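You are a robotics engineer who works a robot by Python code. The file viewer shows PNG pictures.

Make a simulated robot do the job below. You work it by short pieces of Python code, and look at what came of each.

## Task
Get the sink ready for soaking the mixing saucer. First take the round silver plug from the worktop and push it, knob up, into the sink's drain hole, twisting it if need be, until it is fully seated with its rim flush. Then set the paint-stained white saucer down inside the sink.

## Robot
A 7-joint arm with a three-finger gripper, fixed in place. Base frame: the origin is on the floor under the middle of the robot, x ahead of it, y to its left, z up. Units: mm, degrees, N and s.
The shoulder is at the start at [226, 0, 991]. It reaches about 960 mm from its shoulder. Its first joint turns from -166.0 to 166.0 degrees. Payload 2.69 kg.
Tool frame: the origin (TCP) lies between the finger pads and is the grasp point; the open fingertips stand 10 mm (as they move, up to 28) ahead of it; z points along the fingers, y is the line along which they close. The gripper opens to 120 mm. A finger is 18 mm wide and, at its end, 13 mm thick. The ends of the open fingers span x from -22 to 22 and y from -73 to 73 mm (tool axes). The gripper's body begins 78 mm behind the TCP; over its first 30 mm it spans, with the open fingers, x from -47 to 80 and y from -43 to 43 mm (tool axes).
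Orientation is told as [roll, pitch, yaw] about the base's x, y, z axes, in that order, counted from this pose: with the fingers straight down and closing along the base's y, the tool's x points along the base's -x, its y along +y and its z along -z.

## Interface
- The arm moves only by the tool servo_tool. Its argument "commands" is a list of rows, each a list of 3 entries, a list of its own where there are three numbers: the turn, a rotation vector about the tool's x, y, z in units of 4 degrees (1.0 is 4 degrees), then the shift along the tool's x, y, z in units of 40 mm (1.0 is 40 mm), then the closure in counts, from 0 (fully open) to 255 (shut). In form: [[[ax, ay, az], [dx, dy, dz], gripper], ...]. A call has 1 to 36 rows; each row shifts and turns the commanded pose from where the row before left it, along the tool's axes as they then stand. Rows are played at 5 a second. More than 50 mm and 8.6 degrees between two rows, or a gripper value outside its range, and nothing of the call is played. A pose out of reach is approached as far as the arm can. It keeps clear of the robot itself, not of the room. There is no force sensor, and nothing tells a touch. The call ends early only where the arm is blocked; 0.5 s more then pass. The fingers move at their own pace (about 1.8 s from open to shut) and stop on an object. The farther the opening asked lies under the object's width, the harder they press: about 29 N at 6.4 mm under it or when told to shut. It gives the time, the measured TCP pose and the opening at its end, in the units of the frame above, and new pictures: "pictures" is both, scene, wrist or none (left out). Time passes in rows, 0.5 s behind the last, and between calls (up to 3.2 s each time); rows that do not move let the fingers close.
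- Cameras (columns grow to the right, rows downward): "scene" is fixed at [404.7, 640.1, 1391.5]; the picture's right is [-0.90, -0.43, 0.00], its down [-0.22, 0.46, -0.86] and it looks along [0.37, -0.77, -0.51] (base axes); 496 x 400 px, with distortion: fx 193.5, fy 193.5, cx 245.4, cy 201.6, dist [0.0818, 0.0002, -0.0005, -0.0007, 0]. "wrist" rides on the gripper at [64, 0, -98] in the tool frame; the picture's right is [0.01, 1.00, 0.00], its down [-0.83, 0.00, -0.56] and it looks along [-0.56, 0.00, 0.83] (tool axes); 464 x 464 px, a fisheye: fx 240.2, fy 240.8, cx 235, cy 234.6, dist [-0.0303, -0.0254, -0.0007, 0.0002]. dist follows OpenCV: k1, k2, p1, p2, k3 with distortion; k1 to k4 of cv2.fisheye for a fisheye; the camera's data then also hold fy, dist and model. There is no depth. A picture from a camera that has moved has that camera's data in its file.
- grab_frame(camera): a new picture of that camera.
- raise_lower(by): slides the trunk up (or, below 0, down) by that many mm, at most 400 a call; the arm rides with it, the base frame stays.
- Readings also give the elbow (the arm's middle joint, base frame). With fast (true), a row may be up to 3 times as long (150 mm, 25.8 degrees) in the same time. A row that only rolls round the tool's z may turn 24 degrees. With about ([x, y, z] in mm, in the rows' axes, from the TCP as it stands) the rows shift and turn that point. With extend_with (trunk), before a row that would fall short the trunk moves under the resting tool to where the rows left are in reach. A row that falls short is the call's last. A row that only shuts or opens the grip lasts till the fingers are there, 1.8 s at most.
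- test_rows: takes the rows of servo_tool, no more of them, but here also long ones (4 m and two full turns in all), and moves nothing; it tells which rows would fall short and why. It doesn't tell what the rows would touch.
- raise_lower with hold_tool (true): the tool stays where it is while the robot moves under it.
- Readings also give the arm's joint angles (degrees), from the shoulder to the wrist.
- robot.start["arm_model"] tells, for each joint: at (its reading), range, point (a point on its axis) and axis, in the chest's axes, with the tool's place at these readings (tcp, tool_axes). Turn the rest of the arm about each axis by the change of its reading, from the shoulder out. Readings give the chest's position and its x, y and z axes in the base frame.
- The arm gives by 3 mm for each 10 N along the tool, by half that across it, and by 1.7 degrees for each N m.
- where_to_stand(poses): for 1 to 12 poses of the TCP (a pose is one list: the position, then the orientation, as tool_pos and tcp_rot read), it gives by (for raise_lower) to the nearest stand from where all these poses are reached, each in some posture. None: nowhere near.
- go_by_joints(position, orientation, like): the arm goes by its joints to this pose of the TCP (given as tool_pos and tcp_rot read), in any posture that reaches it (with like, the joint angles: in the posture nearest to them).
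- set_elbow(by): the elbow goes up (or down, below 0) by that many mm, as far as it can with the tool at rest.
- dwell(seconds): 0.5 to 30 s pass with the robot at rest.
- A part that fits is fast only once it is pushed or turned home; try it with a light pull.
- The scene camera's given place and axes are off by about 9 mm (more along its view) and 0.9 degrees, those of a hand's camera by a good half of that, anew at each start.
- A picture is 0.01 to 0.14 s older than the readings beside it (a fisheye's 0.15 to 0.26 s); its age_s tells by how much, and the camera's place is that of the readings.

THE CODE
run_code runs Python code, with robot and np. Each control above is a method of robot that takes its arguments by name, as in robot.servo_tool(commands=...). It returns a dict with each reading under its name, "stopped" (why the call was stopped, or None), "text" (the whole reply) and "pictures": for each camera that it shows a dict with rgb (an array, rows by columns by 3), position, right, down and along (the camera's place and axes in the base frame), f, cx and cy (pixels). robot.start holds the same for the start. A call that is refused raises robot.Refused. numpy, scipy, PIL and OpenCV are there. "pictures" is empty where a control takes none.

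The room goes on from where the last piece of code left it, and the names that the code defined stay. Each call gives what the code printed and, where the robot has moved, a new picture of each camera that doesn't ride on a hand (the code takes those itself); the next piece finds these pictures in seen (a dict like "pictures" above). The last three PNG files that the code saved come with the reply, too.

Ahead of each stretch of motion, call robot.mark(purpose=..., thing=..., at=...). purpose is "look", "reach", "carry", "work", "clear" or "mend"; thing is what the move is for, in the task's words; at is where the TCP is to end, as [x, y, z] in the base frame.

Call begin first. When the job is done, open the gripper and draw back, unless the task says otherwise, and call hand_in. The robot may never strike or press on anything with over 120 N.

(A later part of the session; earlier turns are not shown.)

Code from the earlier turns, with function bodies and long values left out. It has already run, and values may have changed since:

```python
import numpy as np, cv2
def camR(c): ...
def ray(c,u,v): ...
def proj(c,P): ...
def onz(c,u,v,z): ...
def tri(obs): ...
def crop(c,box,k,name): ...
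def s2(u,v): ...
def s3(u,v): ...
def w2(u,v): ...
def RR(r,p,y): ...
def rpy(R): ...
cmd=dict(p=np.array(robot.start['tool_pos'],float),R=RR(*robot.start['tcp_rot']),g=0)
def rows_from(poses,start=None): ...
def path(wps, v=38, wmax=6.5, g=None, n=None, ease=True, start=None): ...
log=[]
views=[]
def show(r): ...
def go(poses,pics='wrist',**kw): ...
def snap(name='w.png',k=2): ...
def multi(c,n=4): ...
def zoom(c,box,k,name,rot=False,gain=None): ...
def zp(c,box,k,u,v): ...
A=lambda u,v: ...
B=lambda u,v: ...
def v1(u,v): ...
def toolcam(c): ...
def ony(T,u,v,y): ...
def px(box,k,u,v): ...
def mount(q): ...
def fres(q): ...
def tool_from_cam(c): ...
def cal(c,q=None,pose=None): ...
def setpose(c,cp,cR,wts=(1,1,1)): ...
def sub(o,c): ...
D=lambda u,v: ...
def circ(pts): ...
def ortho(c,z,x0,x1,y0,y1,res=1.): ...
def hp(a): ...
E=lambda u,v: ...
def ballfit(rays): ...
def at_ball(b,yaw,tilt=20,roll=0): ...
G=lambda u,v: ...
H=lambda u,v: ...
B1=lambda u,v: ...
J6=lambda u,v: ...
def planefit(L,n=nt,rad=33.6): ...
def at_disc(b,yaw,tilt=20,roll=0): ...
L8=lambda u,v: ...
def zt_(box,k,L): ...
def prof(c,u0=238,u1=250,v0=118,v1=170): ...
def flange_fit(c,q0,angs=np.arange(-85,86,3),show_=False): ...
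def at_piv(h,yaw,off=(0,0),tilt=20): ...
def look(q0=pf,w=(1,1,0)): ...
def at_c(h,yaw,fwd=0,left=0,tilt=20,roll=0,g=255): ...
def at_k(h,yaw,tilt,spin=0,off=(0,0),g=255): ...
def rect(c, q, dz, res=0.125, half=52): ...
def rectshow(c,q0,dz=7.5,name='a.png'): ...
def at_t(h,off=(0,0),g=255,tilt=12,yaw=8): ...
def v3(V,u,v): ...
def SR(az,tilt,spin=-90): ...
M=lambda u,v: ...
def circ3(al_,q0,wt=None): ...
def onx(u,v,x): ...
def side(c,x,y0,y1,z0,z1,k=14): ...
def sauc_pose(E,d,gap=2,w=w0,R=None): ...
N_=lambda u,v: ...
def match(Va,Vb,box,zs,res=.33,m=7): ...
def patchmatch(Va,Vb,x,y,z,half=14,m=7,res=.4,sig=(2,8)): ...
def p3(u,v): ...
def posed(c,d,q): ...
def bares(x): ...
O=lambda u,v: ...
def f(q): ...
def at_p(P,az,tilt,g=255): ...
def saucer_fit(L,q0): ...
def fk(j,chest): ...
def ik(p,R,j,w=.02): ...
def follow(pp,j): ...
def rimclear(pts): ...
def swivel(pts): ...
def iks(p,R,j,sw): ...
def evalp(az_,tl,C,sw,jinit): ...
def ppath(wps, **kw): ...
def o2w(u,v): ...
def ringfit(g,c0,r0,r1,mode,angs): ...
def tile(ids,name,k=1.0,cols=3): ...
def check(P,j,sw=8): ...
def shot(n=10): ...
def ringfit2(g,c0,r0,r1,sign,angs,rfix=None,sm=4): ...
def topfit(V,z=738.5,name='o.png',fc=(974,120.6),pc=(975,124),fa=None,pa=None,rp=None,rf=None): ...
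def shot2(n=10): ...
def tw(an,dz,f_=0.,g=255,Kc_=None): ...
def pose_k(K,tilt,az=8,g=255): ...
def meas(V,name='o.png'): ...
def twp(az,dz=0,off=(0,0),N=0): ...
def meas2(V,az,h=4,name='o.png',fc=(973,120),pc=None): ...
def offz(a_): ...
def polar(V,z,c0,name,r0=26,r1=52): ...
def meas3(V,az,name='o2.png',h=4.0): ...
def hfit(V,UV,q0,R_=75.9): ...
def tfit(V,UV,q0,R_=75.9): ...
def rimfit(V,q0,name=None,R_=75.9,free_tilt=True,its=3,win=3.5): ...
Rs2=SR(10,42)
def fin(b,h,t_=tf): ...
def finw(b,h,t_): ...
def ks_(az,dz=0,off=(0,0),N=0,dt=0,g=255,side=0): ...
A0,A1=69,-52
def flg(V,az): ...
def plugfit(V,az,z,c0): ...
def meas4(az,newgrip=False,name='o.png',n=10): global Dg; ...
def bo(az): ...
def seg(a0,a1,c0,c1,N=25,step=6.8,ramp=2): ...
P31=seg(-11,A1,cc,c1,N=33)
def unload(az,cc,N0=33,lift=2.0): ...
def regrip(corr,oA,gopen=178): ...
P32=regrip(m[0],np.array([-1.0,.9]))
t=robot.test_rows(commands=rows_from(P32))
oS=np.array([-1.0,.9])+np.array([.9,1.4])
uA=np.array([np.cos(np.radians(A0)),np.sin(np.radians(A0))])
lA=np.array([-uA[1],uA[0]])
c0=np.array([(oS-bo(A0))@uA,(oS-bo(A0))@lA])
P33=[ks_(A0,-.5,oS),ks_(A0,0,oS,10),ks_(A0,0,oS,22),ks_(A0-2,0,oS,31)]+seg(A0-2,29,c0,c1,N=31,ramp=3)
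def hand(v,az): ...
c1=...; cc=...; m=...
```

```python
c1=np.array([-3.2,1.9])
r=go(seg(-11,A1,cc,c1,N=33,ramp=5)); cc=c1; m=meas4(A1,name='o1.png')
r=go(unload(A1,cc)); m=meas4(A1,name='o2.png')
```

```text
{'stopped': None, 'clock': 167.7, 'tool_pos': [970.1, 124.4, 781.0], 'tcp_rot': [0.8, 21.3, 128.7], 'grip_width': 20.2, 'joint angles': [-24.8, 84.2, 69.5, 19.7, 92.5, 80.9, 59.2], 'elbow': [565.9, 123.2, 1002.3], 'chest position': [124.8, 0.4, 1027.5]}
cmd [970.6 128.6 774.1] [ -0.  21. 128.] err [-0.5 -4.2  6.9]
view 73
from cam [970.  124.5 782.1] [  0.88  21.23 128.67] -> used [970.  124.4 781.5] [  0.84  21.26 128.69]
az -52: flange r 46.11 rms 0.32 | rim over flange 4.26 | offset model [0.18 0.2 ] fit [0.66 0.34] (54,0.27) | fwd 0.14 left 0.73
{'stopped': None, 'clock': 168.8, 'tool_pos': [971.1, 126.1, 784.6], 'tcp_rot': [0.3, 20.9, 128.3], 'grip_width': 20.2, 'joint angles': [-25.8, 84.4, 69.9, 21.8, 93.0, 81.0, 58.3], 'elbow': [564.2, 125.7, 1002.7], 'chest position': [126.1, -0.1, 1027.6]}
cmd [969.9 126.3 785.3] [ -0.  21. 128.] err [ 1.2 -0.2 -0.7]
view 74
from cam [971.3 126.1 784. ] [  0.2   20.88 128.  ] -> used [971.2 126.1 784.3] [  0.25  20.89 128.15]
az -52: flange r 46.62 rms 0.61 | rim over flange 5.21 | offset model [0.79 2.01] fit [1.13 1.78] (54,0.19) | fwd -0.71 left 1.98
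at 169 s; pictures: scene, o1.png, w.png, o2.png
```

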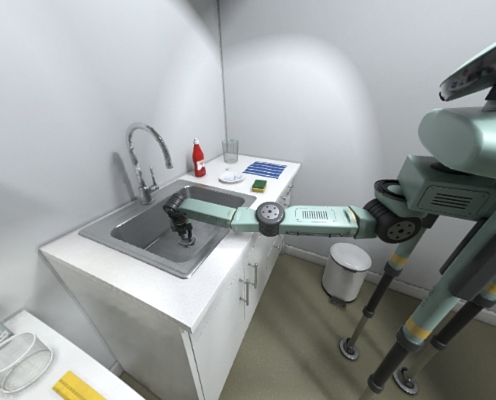

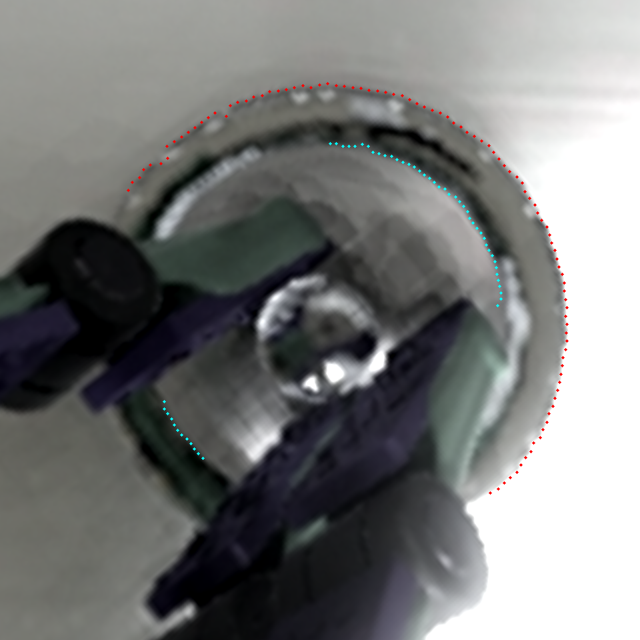

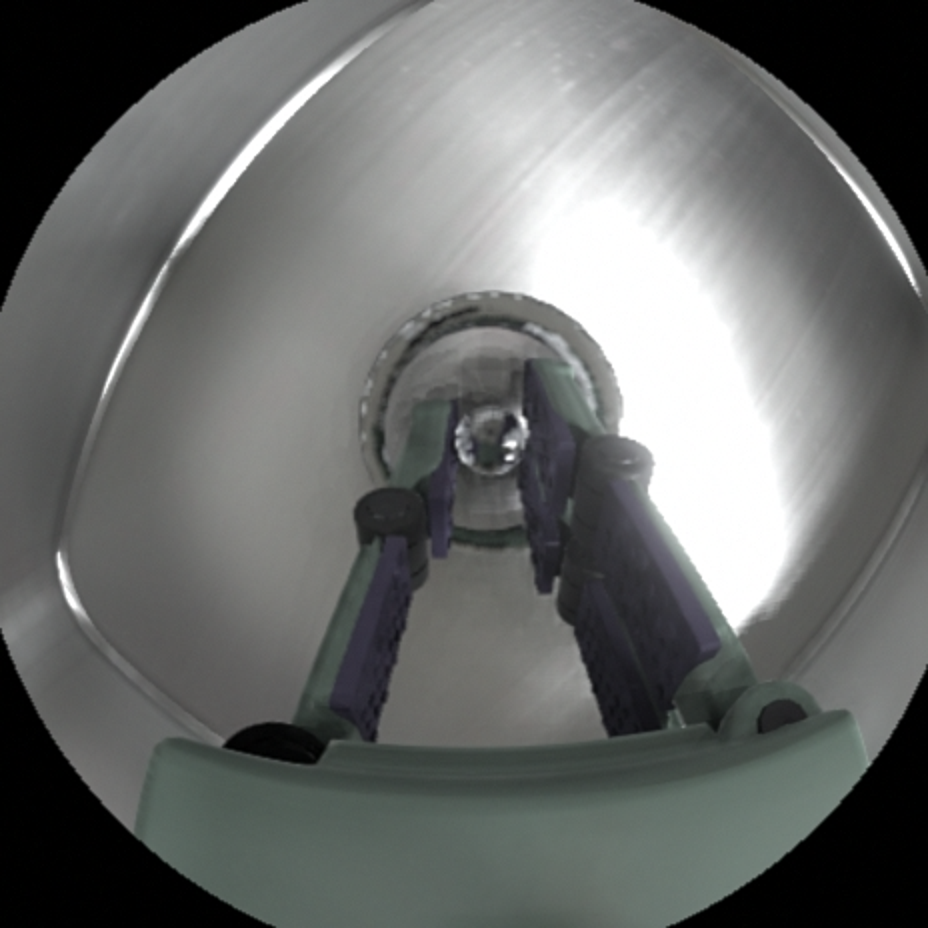

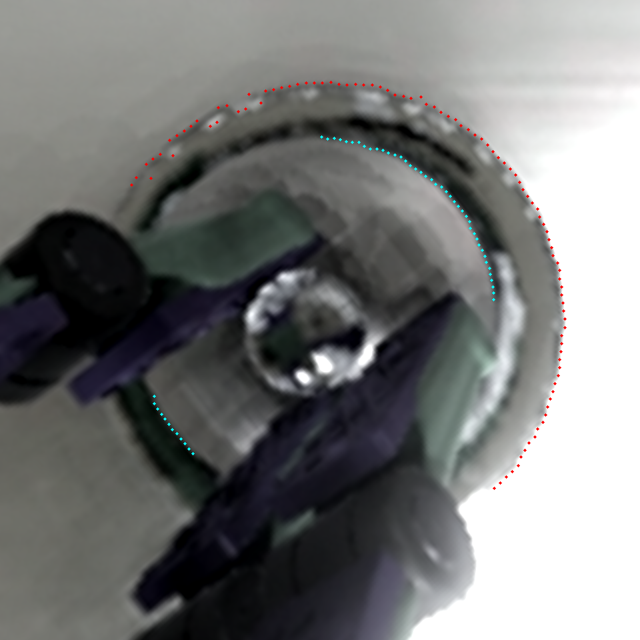

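```python
oA=np.array([-.2,2.0])
P34=regrip(m[0],oA)
robot.mark(purpose='work',thing='round silver plug',at=[float(v) for v in P34[-1][0]])
r=go(P34); m=meas4(A0,True,name='o0.png')
if np.linalg.norm(m[0])<4:
    oS=oA-m[0]*.85
    dF=-(Dg[0]+7.85)   # plug farther forward in the hand than in the last stroke
    dL=(Dg[1]+.1)
    c0=np.array([(oS-bo(A0))@uA,(oS-bo(A0))@lA]); c1=np.array([-.6+dF,1.6+dL])
    P35=[ks_(A0,-.5,oS),ks_(A0,0,oS,10),ks_(A0,0,oS,22),ks_(A0-2,0,oS,33)]+seg(A0-2,29,c0,c1,N=33,ramp=3); cc=c1
    robot.mark(purpose='work',thing='round silver plug',at=[float(v) for v in ks_(A1)[0]])
    r=go(P35); m=meas4(29,name='o1.png')
    if m[1]>2.6 and np.linalg.norm(m[0])<4:
        c1=cc-hand(m[0],29)*.9+[-.5,.3]
        r=go(seg(29,-11,cc,c1,N=33)); cc=c1; m=meas4(-11,name='o2.png')
print(cc)
```

```text
{'stopped': None, 'clock': 174.1, 'tool_pos': [969.2, 115.1, 782.1], 'tcp_rot': [-0.1, 21.0, -111.0], 'grip_width': 19.5, 'joint angles': [-16.6, 85.1, 79.2, 27.9, 122.5, 87.0, -80.1], 'elbow': [577.7, 70.3, 1007.6], 'chest position': [125.5, -0.1, 1030.1]}
cmd [971.  115.2 783.3] [   0.   21. -111.] err [-1.8 -0.1 -1.2]
view 75
from cam [969.3 116.1 782.1] [   0.     20.99 -111.09] -> used [969.3 115.6 782.1] [-5.0000e-02  2.0990e+01 -1.1104e+02]
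Dg [-9.78 -0.06 38.03]
az 69: flange r 46.11 rms 0.35 | rim over flange 4.20 | offset model [-1.47 -0.91] fit [-1.47 -0.91] (54,0.25) | fwd -1.38 left 1.05
{'stopped': None, 'clock': 176.5, 'tool_pos': [970.4, 119.6, 781.2], 'tcp_rot': [0.4, 21.5, -150.4], 'grip_width': 20.7, 'joint angles': [-33.1, 82.0, 79.9, 53.7, 118.5, 79.1, -50.2], 'elbow': [543.3, 167.2, 982.6], 'chest position': [124.8, 0.2, 1030.0]}
cmd [968.6 120.  774.1] [   0.   21. -151.] err [ 1.8 -0.4  7.1]
view 76
from cam [970.6 119.2 781.9] [   0.34   21.38 -150.45] -> used [970.5 119.4 781.6] [   0.37   21.44 -150.42]
az 29: flange r 46.24 rms 0.35 | rim over flange 3.26 | offset model [0.64 1.21] fit [-0.63  2.72] (54,0.55) | fwd 0.77 left 2.68
{'stopped': None, 'clock': 178.1, 'tool_pos': [969.3, 119.4, 781.2], 'tcp_rot': [0.4, 21.2, 169.4], 'grip_width': 20.7, 'joint angles': [-37.5, 80.3, 75.9, 53.2, 107.1, 74.2, -3.1], 'elbow': [527.9, 188.1, 974.2], 'chest position': [124.4, 1.0, 1027.7]}
cmd [968.2 122.  774.1] [  0.  21. 169.] err [ 1.1 -2.6  7.1]
view 77
from cam [969.  119.  781.5] [  0.35  21.11 169.34] -> used [969.2 119.2 781.4] [  0.38  21.15 169.37]
az -11: flange r 46.07 rms 0.28 | rim over flange 3.63 | offset model [ 0.12 -1.27] fit [ 0.22 -0.46] (54,0.54) | fwd 0.30 left -0.41
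[-0.03303349  0.39508848]
at 178 s; pictures: scene, o1.png, w.png, o2.png
```

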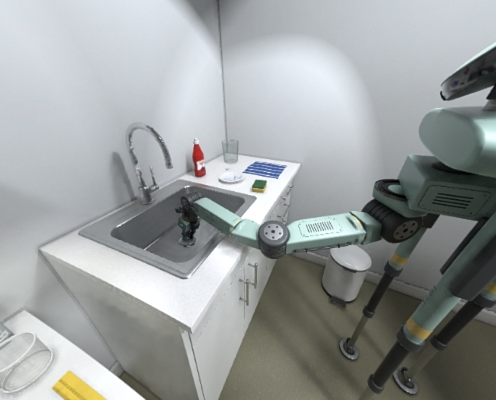

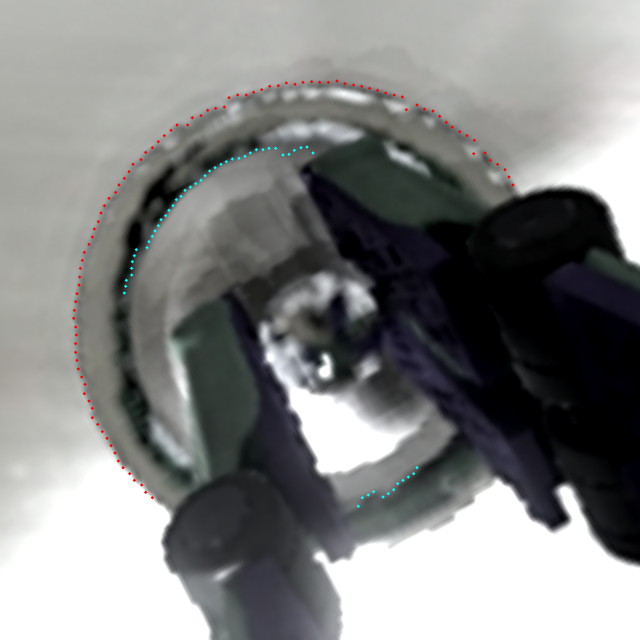

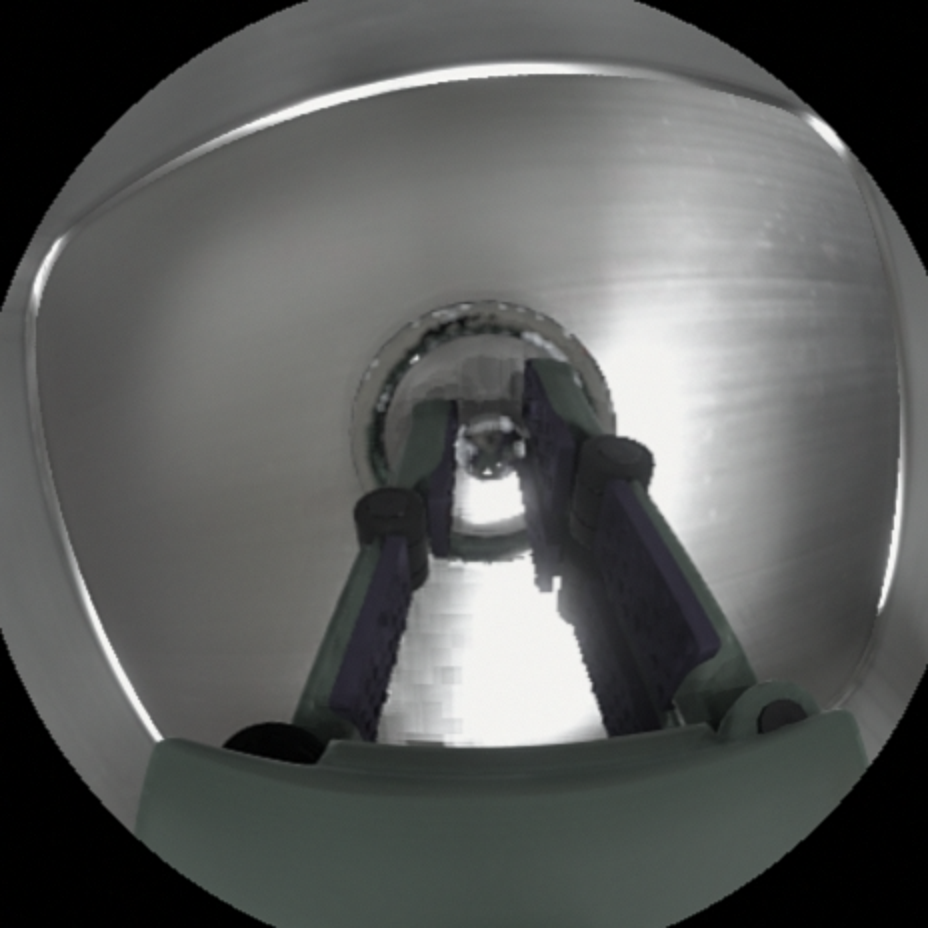

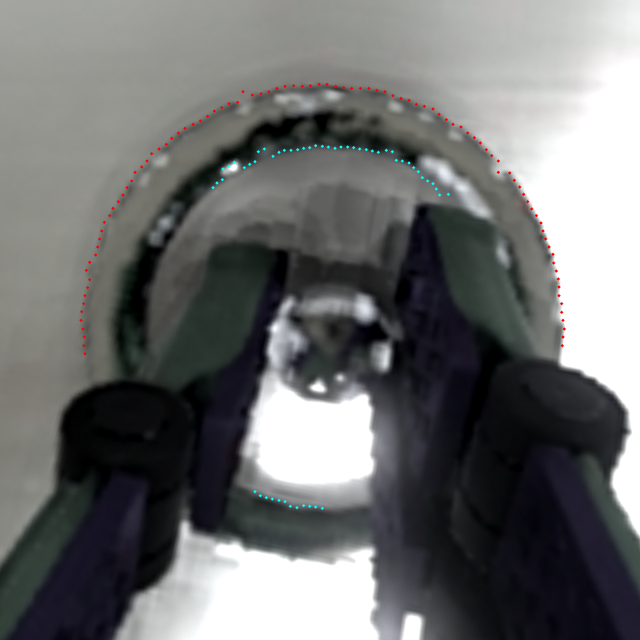

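```python
c1=np.array([-2.2,1.0])
r=go(seg(-11,-50,cc,c1,N=33,ramp=5)); cc=c1; m=meas4(-50,name='o1.png')
```

```text
{'stopped': None, 'clock': 179.7, 'tool_pos': [969.3, 125.1, 780.7], 'tcp_rot': [0.4, 21.4, 130.1], 'grip_width': 20.7, 'joint angles': [-28.0, 83.1, 70.5, 26.8, 93.2, 79.9, 54.0], 'elbow': [559.7, 141.0, 1000.2], 'chest position': [124.5, 1.1, 1027.6]}
cmd [970.2 127.1 774.1] [ -0.  21. 130.] err [-0.9 -2.   6.6]
view 78
from cam [971.  121.9 781. ] [  0.45  21.31 130.12] -> used [970.2 123.5 780.9] [  0.42  21.35 130.11]
az -50: flange r 45.95 rms 0.23 | rim over flange 3.57 | offset model [-1.01 -0.17] fit [0.02 0.77] (54,0.36) | fwd -0.58 left 0.51
at 180 s; pictures: scene, w.png, o1.png
```

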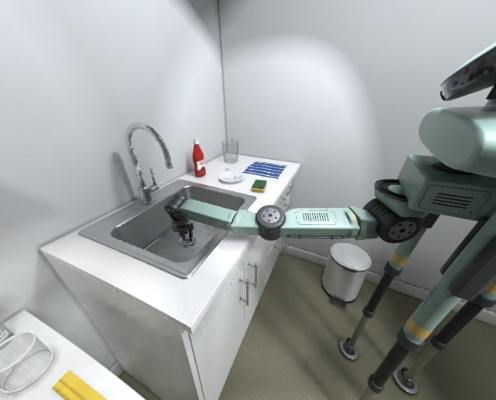

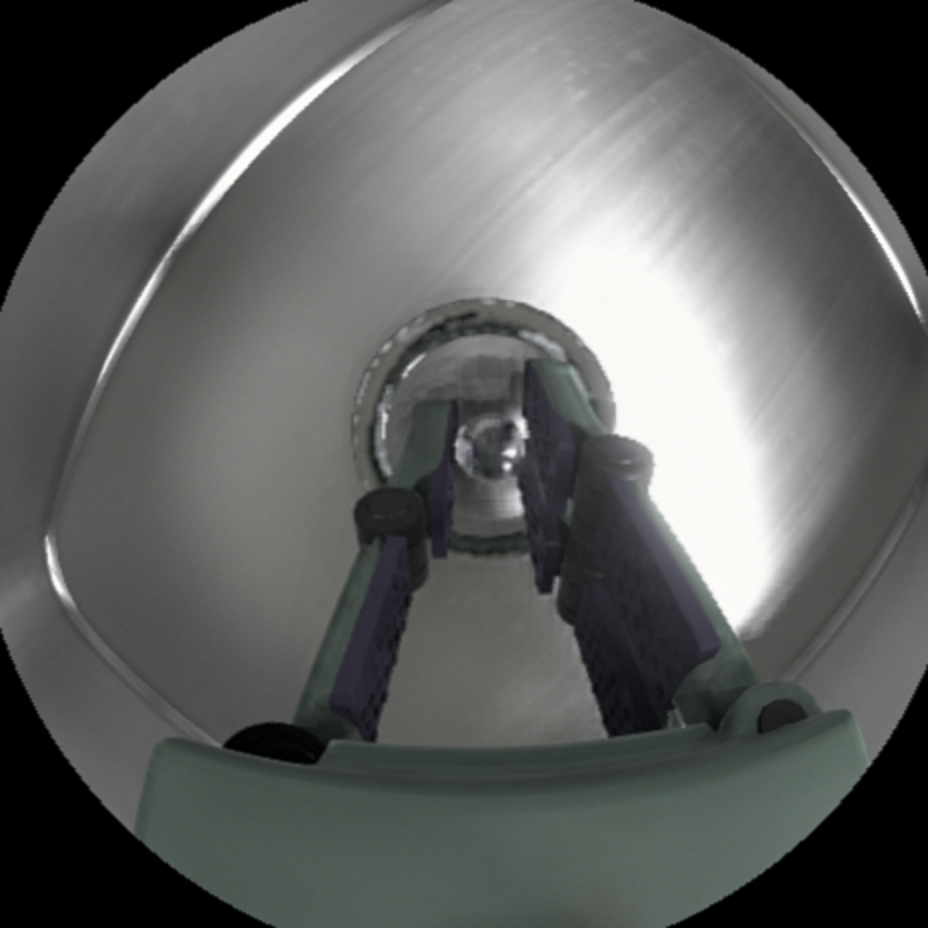

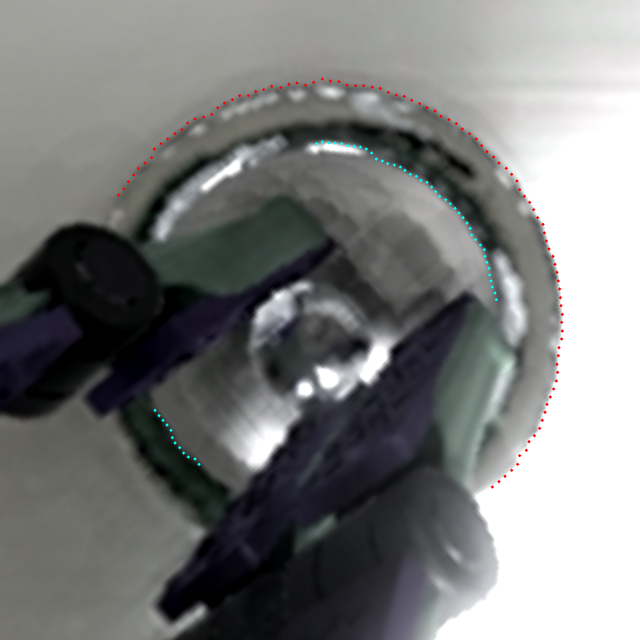

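```python
az=-50; u=np.array([np.cos(np.radians(az)),np.sin(np.radians(az))])
P36=[ks_(az,0,bo(az)+u*cc[0],N_,side=cc[1]) for N_ in (45,58,70,80,85,85)]
t=robot.test_rows(commands=rows_from(P36)); print(t['text'])
r=go(P36); m=meas4(az,name='o1.png')
```

```text
every row is in reach
{'stopped': None, 'clock': 180.9, 'tool_pos': [969.5, 125.0, 780.5], 'tcp_rot': [0.4, 21.4, 130.0], 'grip_width': 20.7, 'joint angles': [-26.0, 83.5, 70.3, 22.7, 92.8, 79.9, 56.2], 'elbow': [562.6, 128.5, 998.7], 'chest position': [122.6, 0.6, 1029.0]}
cmd [972.1 124.9 759.5] [ -0.  21. 130.] err [-2.6  0.1 21. ]
view 79
from cam [972.1 123.3 781. ] [  0.43  21.28 129.95] -> used [970.8 124.1 780.7] [  0.41  21.34 129.98]
az -50: flange r 45.99 rms 0.32 | rim over flange 3.28 | offset model [-0.8  -0.37] fit [0.27 0.64] (54,0.4) | fwd -0.31 left 0.62
at 181 s; pictures: scene, w.png, o1.png
```

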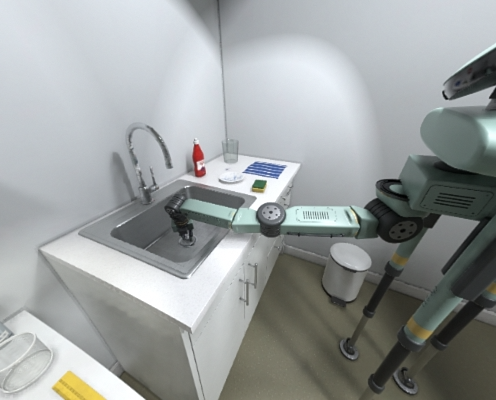

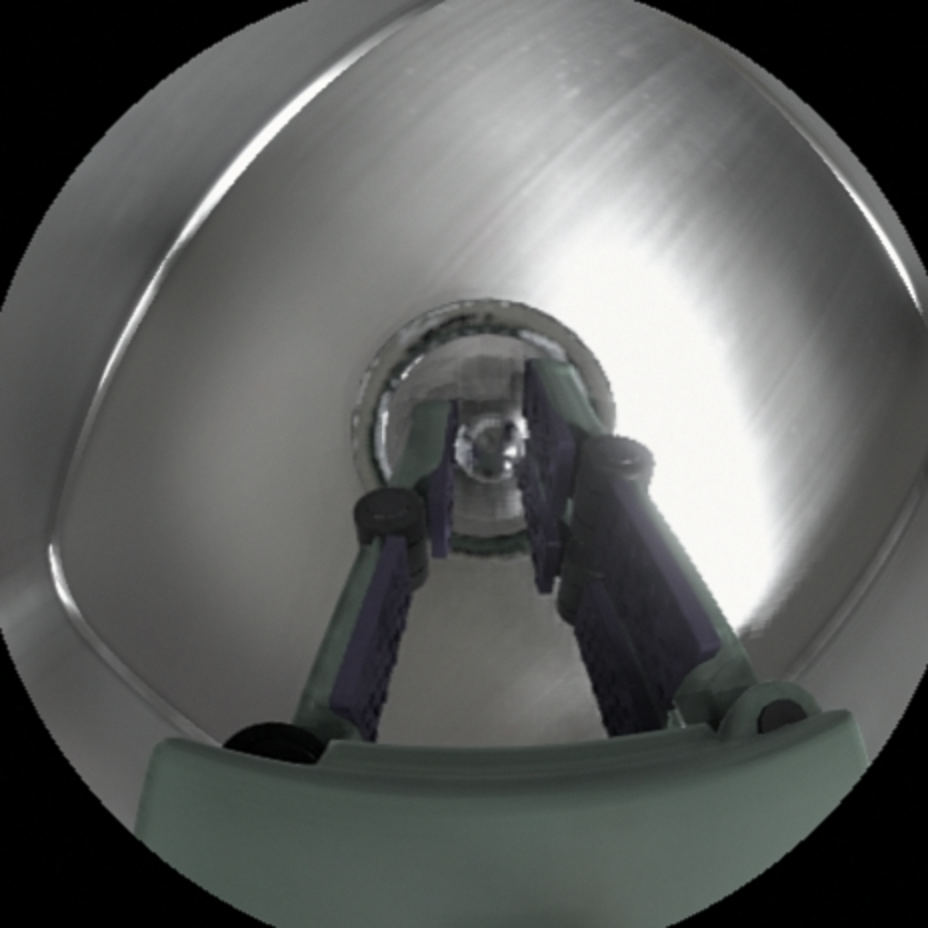

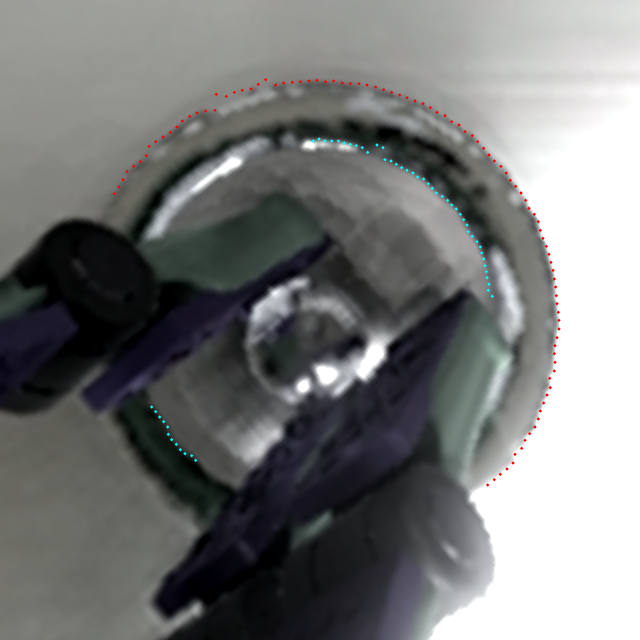

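```python
oU=np.array([.5,-2.8]); l_=np.array([-u[1],u[0]]); oL=u*cc[0]+l_*cc[1]
P37=[ks_(az,dz,bo(az)+oL*w+oU*(1-w),N_) for dz,N_,w in ((0,68,1),(0,48,.9),(0,30,.7),(0,15,.35),(0,3,0),(-2,0,0))]
r=go(P37); m=meas4(az,name='o1.png',n=16)
```

```text
{'stopped': None, 'clock': 182.6, 'tool_pos': [971.8, 123.9, 783.2], 'tcp_rot': [-0.2, 21.0, 129.5], 'grip_width': 20.0, 'joint angles': [-28.0, 83.6, 70.9, 27.0, 93.3, 80.1, 53.9], 'elbow': [560.3, 137.9, 998.6], 'chest position': [126.8, 0.5, 1027.8]}
cmd [970.2 123.3 785.3] [ -0.  21. 130.] err [ 1.6  0.6 -2.1]
view 80
from cam [971.9 122.7 784.2] [ -0.18  20.87 129.63] -> used [971.8 123.3 783.7] [ -0.19  20.93 129.56]
az -50: flange r 45.81 rms 0.29 | rim over flange 6.87 | offset model [ 1.28 -0.21] fit [1.62 0.02] (54,0.23) | fwd 1.02 left 1.26
at 183 s; pictures: scene, w.png, o1.png
```

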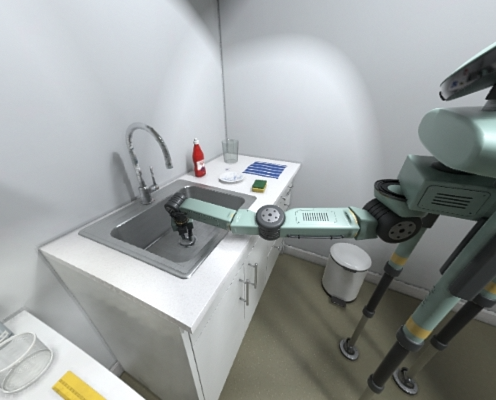

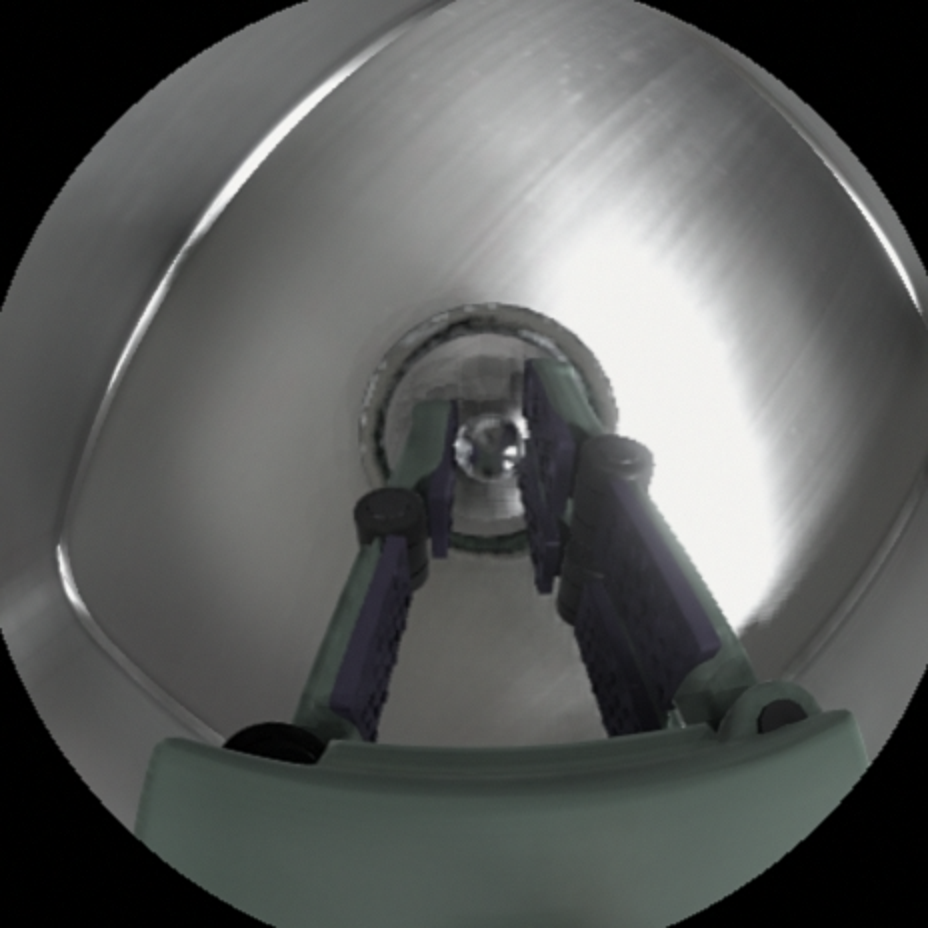

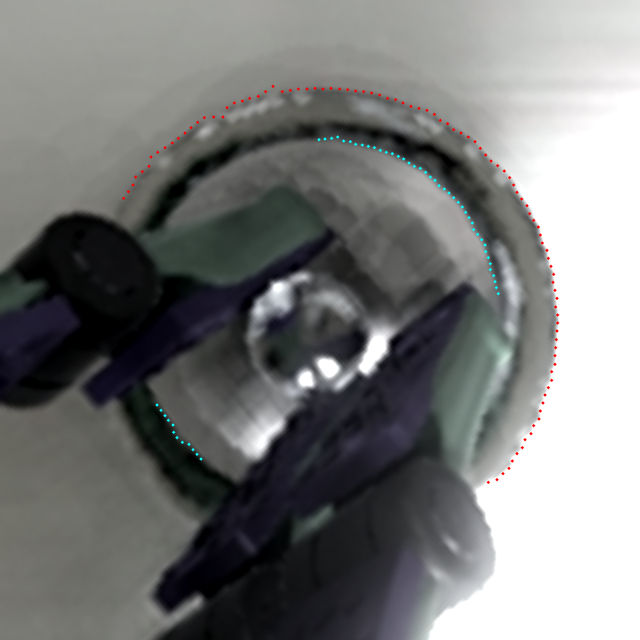

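```python
oF=bo(az)+oU+[-1.55,0.0]
r=go([ks_(az,-1.2,oF),ks_(az,.2,oF),ks_(az,1.1,oF)]); m=meas4(az,name='o1.png',n=16)
```

```text
{'stopped': None, 'clock': 183.4, 'tool_pos': [970.5, 123.5, 781.9], 'tcp_rot': [-0.1, 21.0, 129.6], 'grip_width': 20.0, 'joint angles': [-29.0, 83.0, 71.1, 29.1, 93.4, 79.9, 53.0], 'elbow': [554.6, 144.4, 993.7], 'chest position': [126.8, 0.4, 1027.8]}
cmd [968.7 123.3 782.2] [ -0.  21. 130.] err [ 1.8  0.2 -0.3]
view 81
from cam [970.  123.1 782.1] [ -0.14  20.97 129.57] -> used [970.3 123.3 782. ] [-1.2000e-01  2.0990e+01  1.2959e+02]
az -50: flange r 46.06 rms 0.22 | rim over flange 4.28 | offset model [-1.47  0.19] fit [-0.73  0.68] (54,0.39) | fwd -0.99 left -0.12
at 183 s; pictures: scene, w.png, o1.png
```

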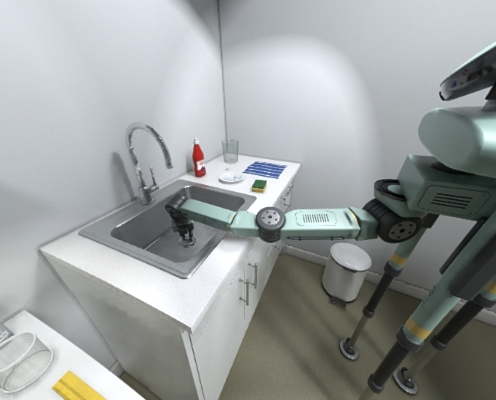

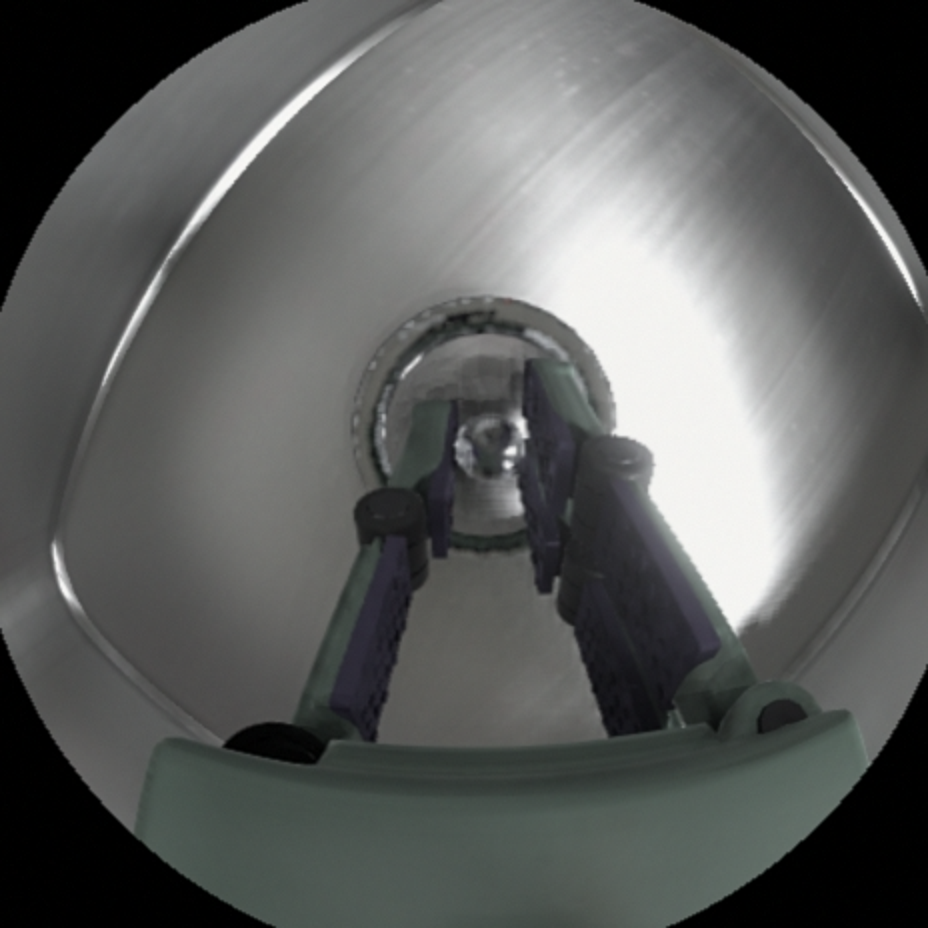

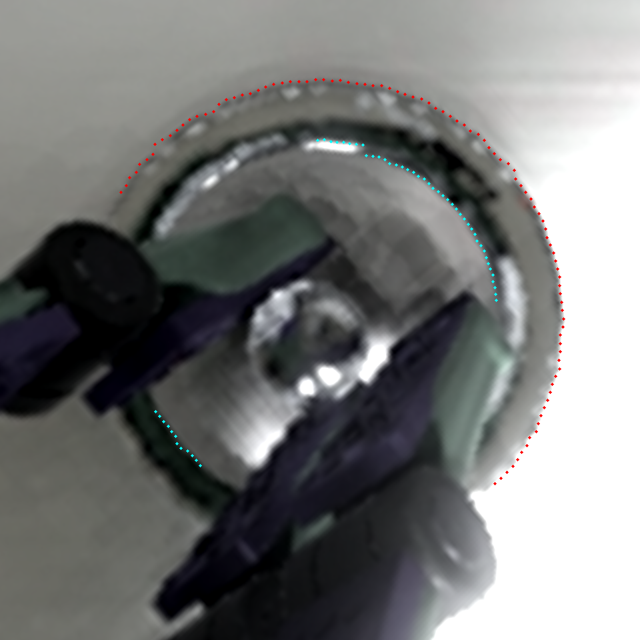

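```python
oF=oF+[.8,-.35]
r=go([ks_(az,.9,oF)]); m=meas4(az,name='o1.png',n=16)
```

```text
{'stopped': None, 'clock': 184.1, 'tool_pos': [968.5, 122.9, 782.2], 'tcp_rot': [0.0, 21.0, 129.6], 'grip_width': 20.0, 'joint angles': [-28.6, 83.2, 71.0, 28.4, 93.4, 79.9, 53.2], 'elbow': [557.0, 142.8, 995.9], 'chest position': [126.8, 0.4, 1027.8]}
cmd [969.5 123.  782.4] [ -0.  21. 130.] err [-1.  -0.1 -0.2]
view 82
from cam [970.  123.3 782.8] [ -0.27  20.87 129.46] -> used [969.3 123.1 782.5] [ -0.13  20.93 129.53]
az -50: flange r 46.31 rms 0.3 | rim over flange 3.93 | offset model [-0.75  0.19] fit [0.05 0.68] (54,0.29) | fwd -0.48 left 0.48
at 184 s; pictures: scene, w.png, o1.png
```

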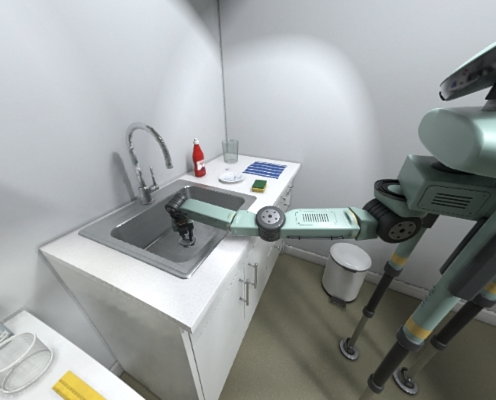

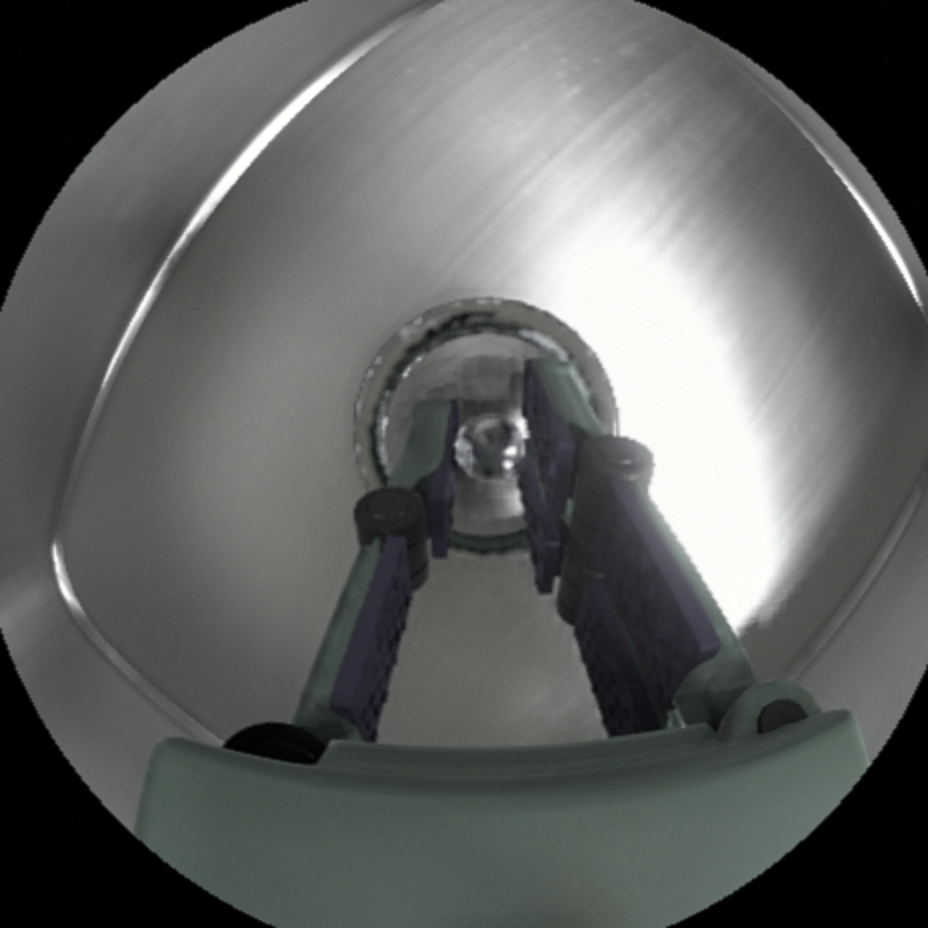

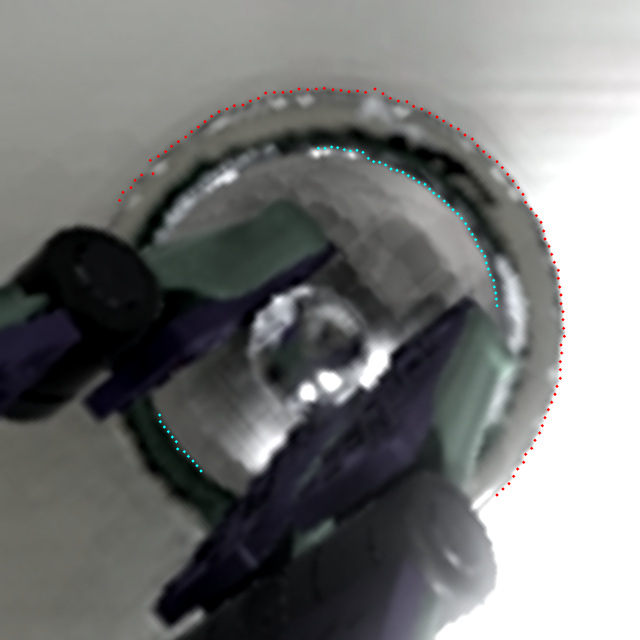

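```python
pl,Rr=cmd['p'].copy(),cmd['R']
P38=[(pl,Rr,172),(pl+[0,0,4],Rr,170),(pl+[-1,-.5,13],SR(-47,21,-180),170),(pl+[-4,-2,24],SR(-41,21,-180),170),(pl+[-7,-4,32],SR(-34,21,-180),170),(pl+[-9,-5,37],SR(-29,21,-180),170)]
robot.mark(purpose='clear',thing='round silver plug',at=[float(v) for v in P38[-1][0]])
r=go(P38)
V83=shot(20)
F,Pl=topfit(V83,fc=(974,120.5),pc=(973.5,121),fa=np.r_[np.arange(-92,48,2),np.arange(126,198,2)],pa=np.r_[np.arange(-128,52,2),np.arange(107,212,2)])
g=ortho(V83,742.7,915,1035,60,180,.125).mean(2)
Pp=ringfit2(g,Pl[0][:2],32,36,-1,np.r_[np.arange(-128,52,2),np.arange(107,212,2)]); print(Pp[:3],'true offset',(Pp[0]-F[0])[:2])
```

```text
{'stopped': None, 'clock': 186.2, 'tool_pos': [961.0, 118.5, 818.9], 'tcp_rot': [-0.1, 21.2, 150.8], 'grip_width': 40.2, 'joint angles': [-38.2, 83.4, 74.0, 51.4, 98.9, 78.1, 18.2], 'elbow': [529.5, 196.8, 998.3], 'chest position': [126.8, 0.5, 1027.9]}
cmd [960.5 118.  819.4] [  0.  21. 151.] err [ 0.5  0.5 -0.5]
view 83
from cam [961.7 118.3 820. ] [ -0.2   21.03 150.69] -> used [961.1 118.3 819.4] [-1.0000e-01  2.1080e+01  1.5083e+02]
flange (array([973.55, 120.4 ,  45.99]), 106, np.float64(0.55)) plug (array([972.91, 120.23,  34.66]), 143, np.float64(0.56)) off [-0.64 -0.17]
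(array([973.27, 120.03,  33.95]), 143, np.float64(0.47)) true offset [-0.28 -0.37]
at 186 s; pictures: scene, w.png, o.png
```

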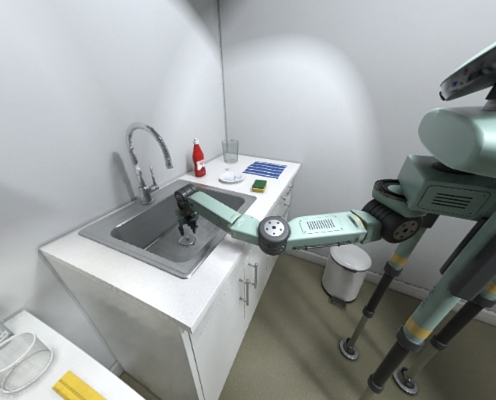

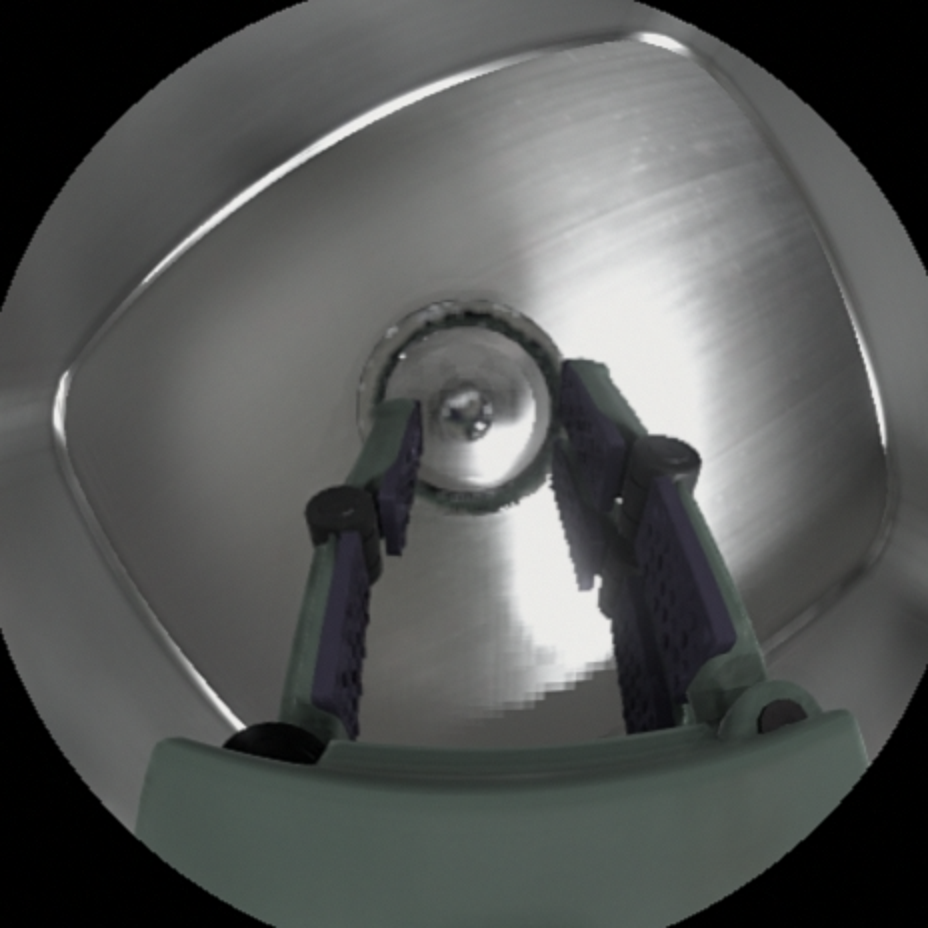

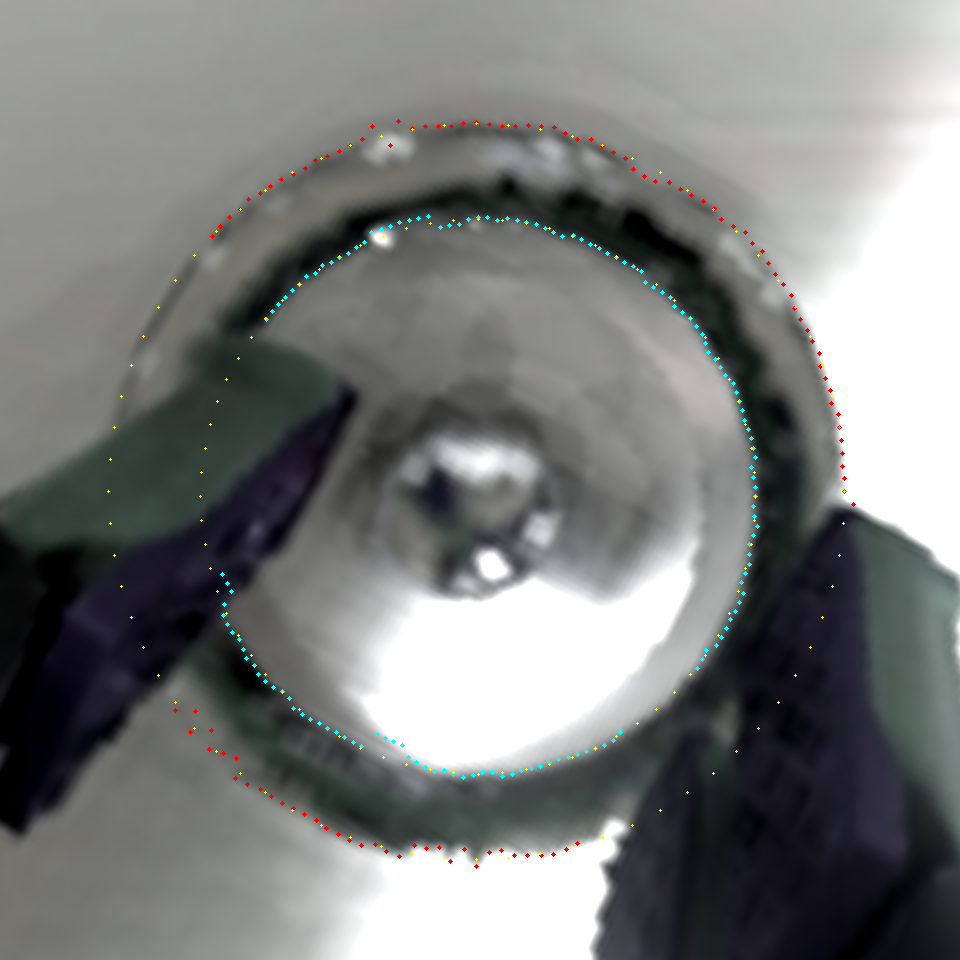

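```python
pgs3=np.array([871.5,-288.8,945.6]); ppre=pgs3-32*Rs2[:,2]+1.5*Rs2[:,1]
wps=[((940,85,858),SR(-18,22,-176)),((912,0,935),SR(-3,26,-156)),((874,-130,1005),SR(6,35,-121)),((843,-255,1003),SR(10,41,-95)),(ppre,Rs2)]
P39=path(wps,v=40,wmax=7.5,g=200)
ch=np.array(log[-1]['chest position']); check(P39,np.array(log[-1]['joint angles']),0)
t=robot.test_rows(commands=rows_from(P39)); print(t['text'])
if 'every row' in t['text']:
    robot.mark(purpose='reach',thing='paint-stained white saucer',at=[float(v) for v in pgs3])
    r=go(P39)
    V84=shot()
    q84=rimfit(V84,[949,-276,925],'r84.png'); c=views[-1]; print('centre in tool',c['R'].T@(q84[:3]-c['p']))
```

```text
[955. 110. 829.] j [-41.  92.  89.  56.  85.  71.  13.] rim 127 tap 71 lowest [929.  82. 795.]
[944.  93. 849.] j [-43.  93.  88.  64.  88.  71.   3.] rim 141 tap 72 lowest [920.  64. 815.]
[933.  68. 876.] j [-44.  95.  87.  71.  92.  73.  -5.] rim 158 tap 81 lowest [911.  39. 840.]
[924.  40. 902.] j [-43.  97.  85.  76.  95.  75.  -9.] rim 174 tap 83 lowest [902.  14. 864.]
[916.  12. 927.] j [-42.  98.  83.  79.  97.  77. -13.] rim 188 tap 109 lowest [895. -13. 887.]
[906. -18. 948.] j [-40. 100.  81.  83. 100.  80. -13.] rim 199 tap 153 lowest [885. -39. 906.]
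[897. -50. 972.] j [-38. 101.  80.  85. 102.  82. -11.] rim 209 tap 186 lowest [876. -65. 927.]
[887. -82. 992.] j [-35. 102.  78.  87. 105.  85.  -9.] rim 216 tap 203 lowest [867. -92. 946.]
[ 878. -116. 1004.] j [-32. 103.  77.  89. 108.  87.  -7.] rim 217 tap 229 lowest [ 858. -120.  957.]
[ 868. -151. 1005.] j [-28. 102.  77.  90. 111.  90.  -5.] rim 212 tap 262 lowest [ 849. -150.  957.]
[ 856. -191. 1005.] j [-23. 102.  78.  91. 115.  93.  -2.] rim 206 tap 302 lowest [ 838. -184.  957.]
[ 846. -229. 1004.] j [-18. 101.  78.  90. 118.  95.   1.] rim 201 tap 342 lowest [ 830. -217.  957.]
[ 843. -262. 1001.] j [-13. 101.  79.  88. 121.  96.   5.] rim 196 tap 375 lowest [ 830. -245.  955.]
[ 847. -284.  980.] j [-10.  99.  81.  86. 123.  95.   7.] rim 184 tap 396 lowest [ 834. -264.  935.]
[ 849. -293.  968.] j [ -9.  98.  82.  85. 124.  95.   7.] rim 177 tap 405 lowest [ 837. -273.  923.]
every row is in reach
{'stopped': None, 'clock': 189.7, 'tool_pos': [849.3, -293.3, 966.4], 'tcp_rot': [-41.8, 0.1, 100.0], 'grip_width': 26.0, 'joint angles': [-9.2, 104.6, 88.9, 85.0, 117.3, 89.1, 4.3], 'elbow': [575.8, 23.9, 1119.0], 'chest position': [126.8, 0.5, 1027.9]}
cmd [ 849.3 -292.7  968.4] [-42.  -0. 100.] err [-0.  -0.6 -2. ]
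view 84
from cam [ 849.2 -293.8  967.1] [-4.193e+01  5.000e-02  9.998e+01] -> used [ 849.3 -293.3  967.3] [-4.191e+01  5.000e-02  9.999e+01]
[ 949.7 -278.6  922.8] [1.6 0.9] 93 0.68
centre in tool [  2.96119493 -45.81261045 100.88165269]
at 190 s; pictures: scene, w.png, r84.png
```

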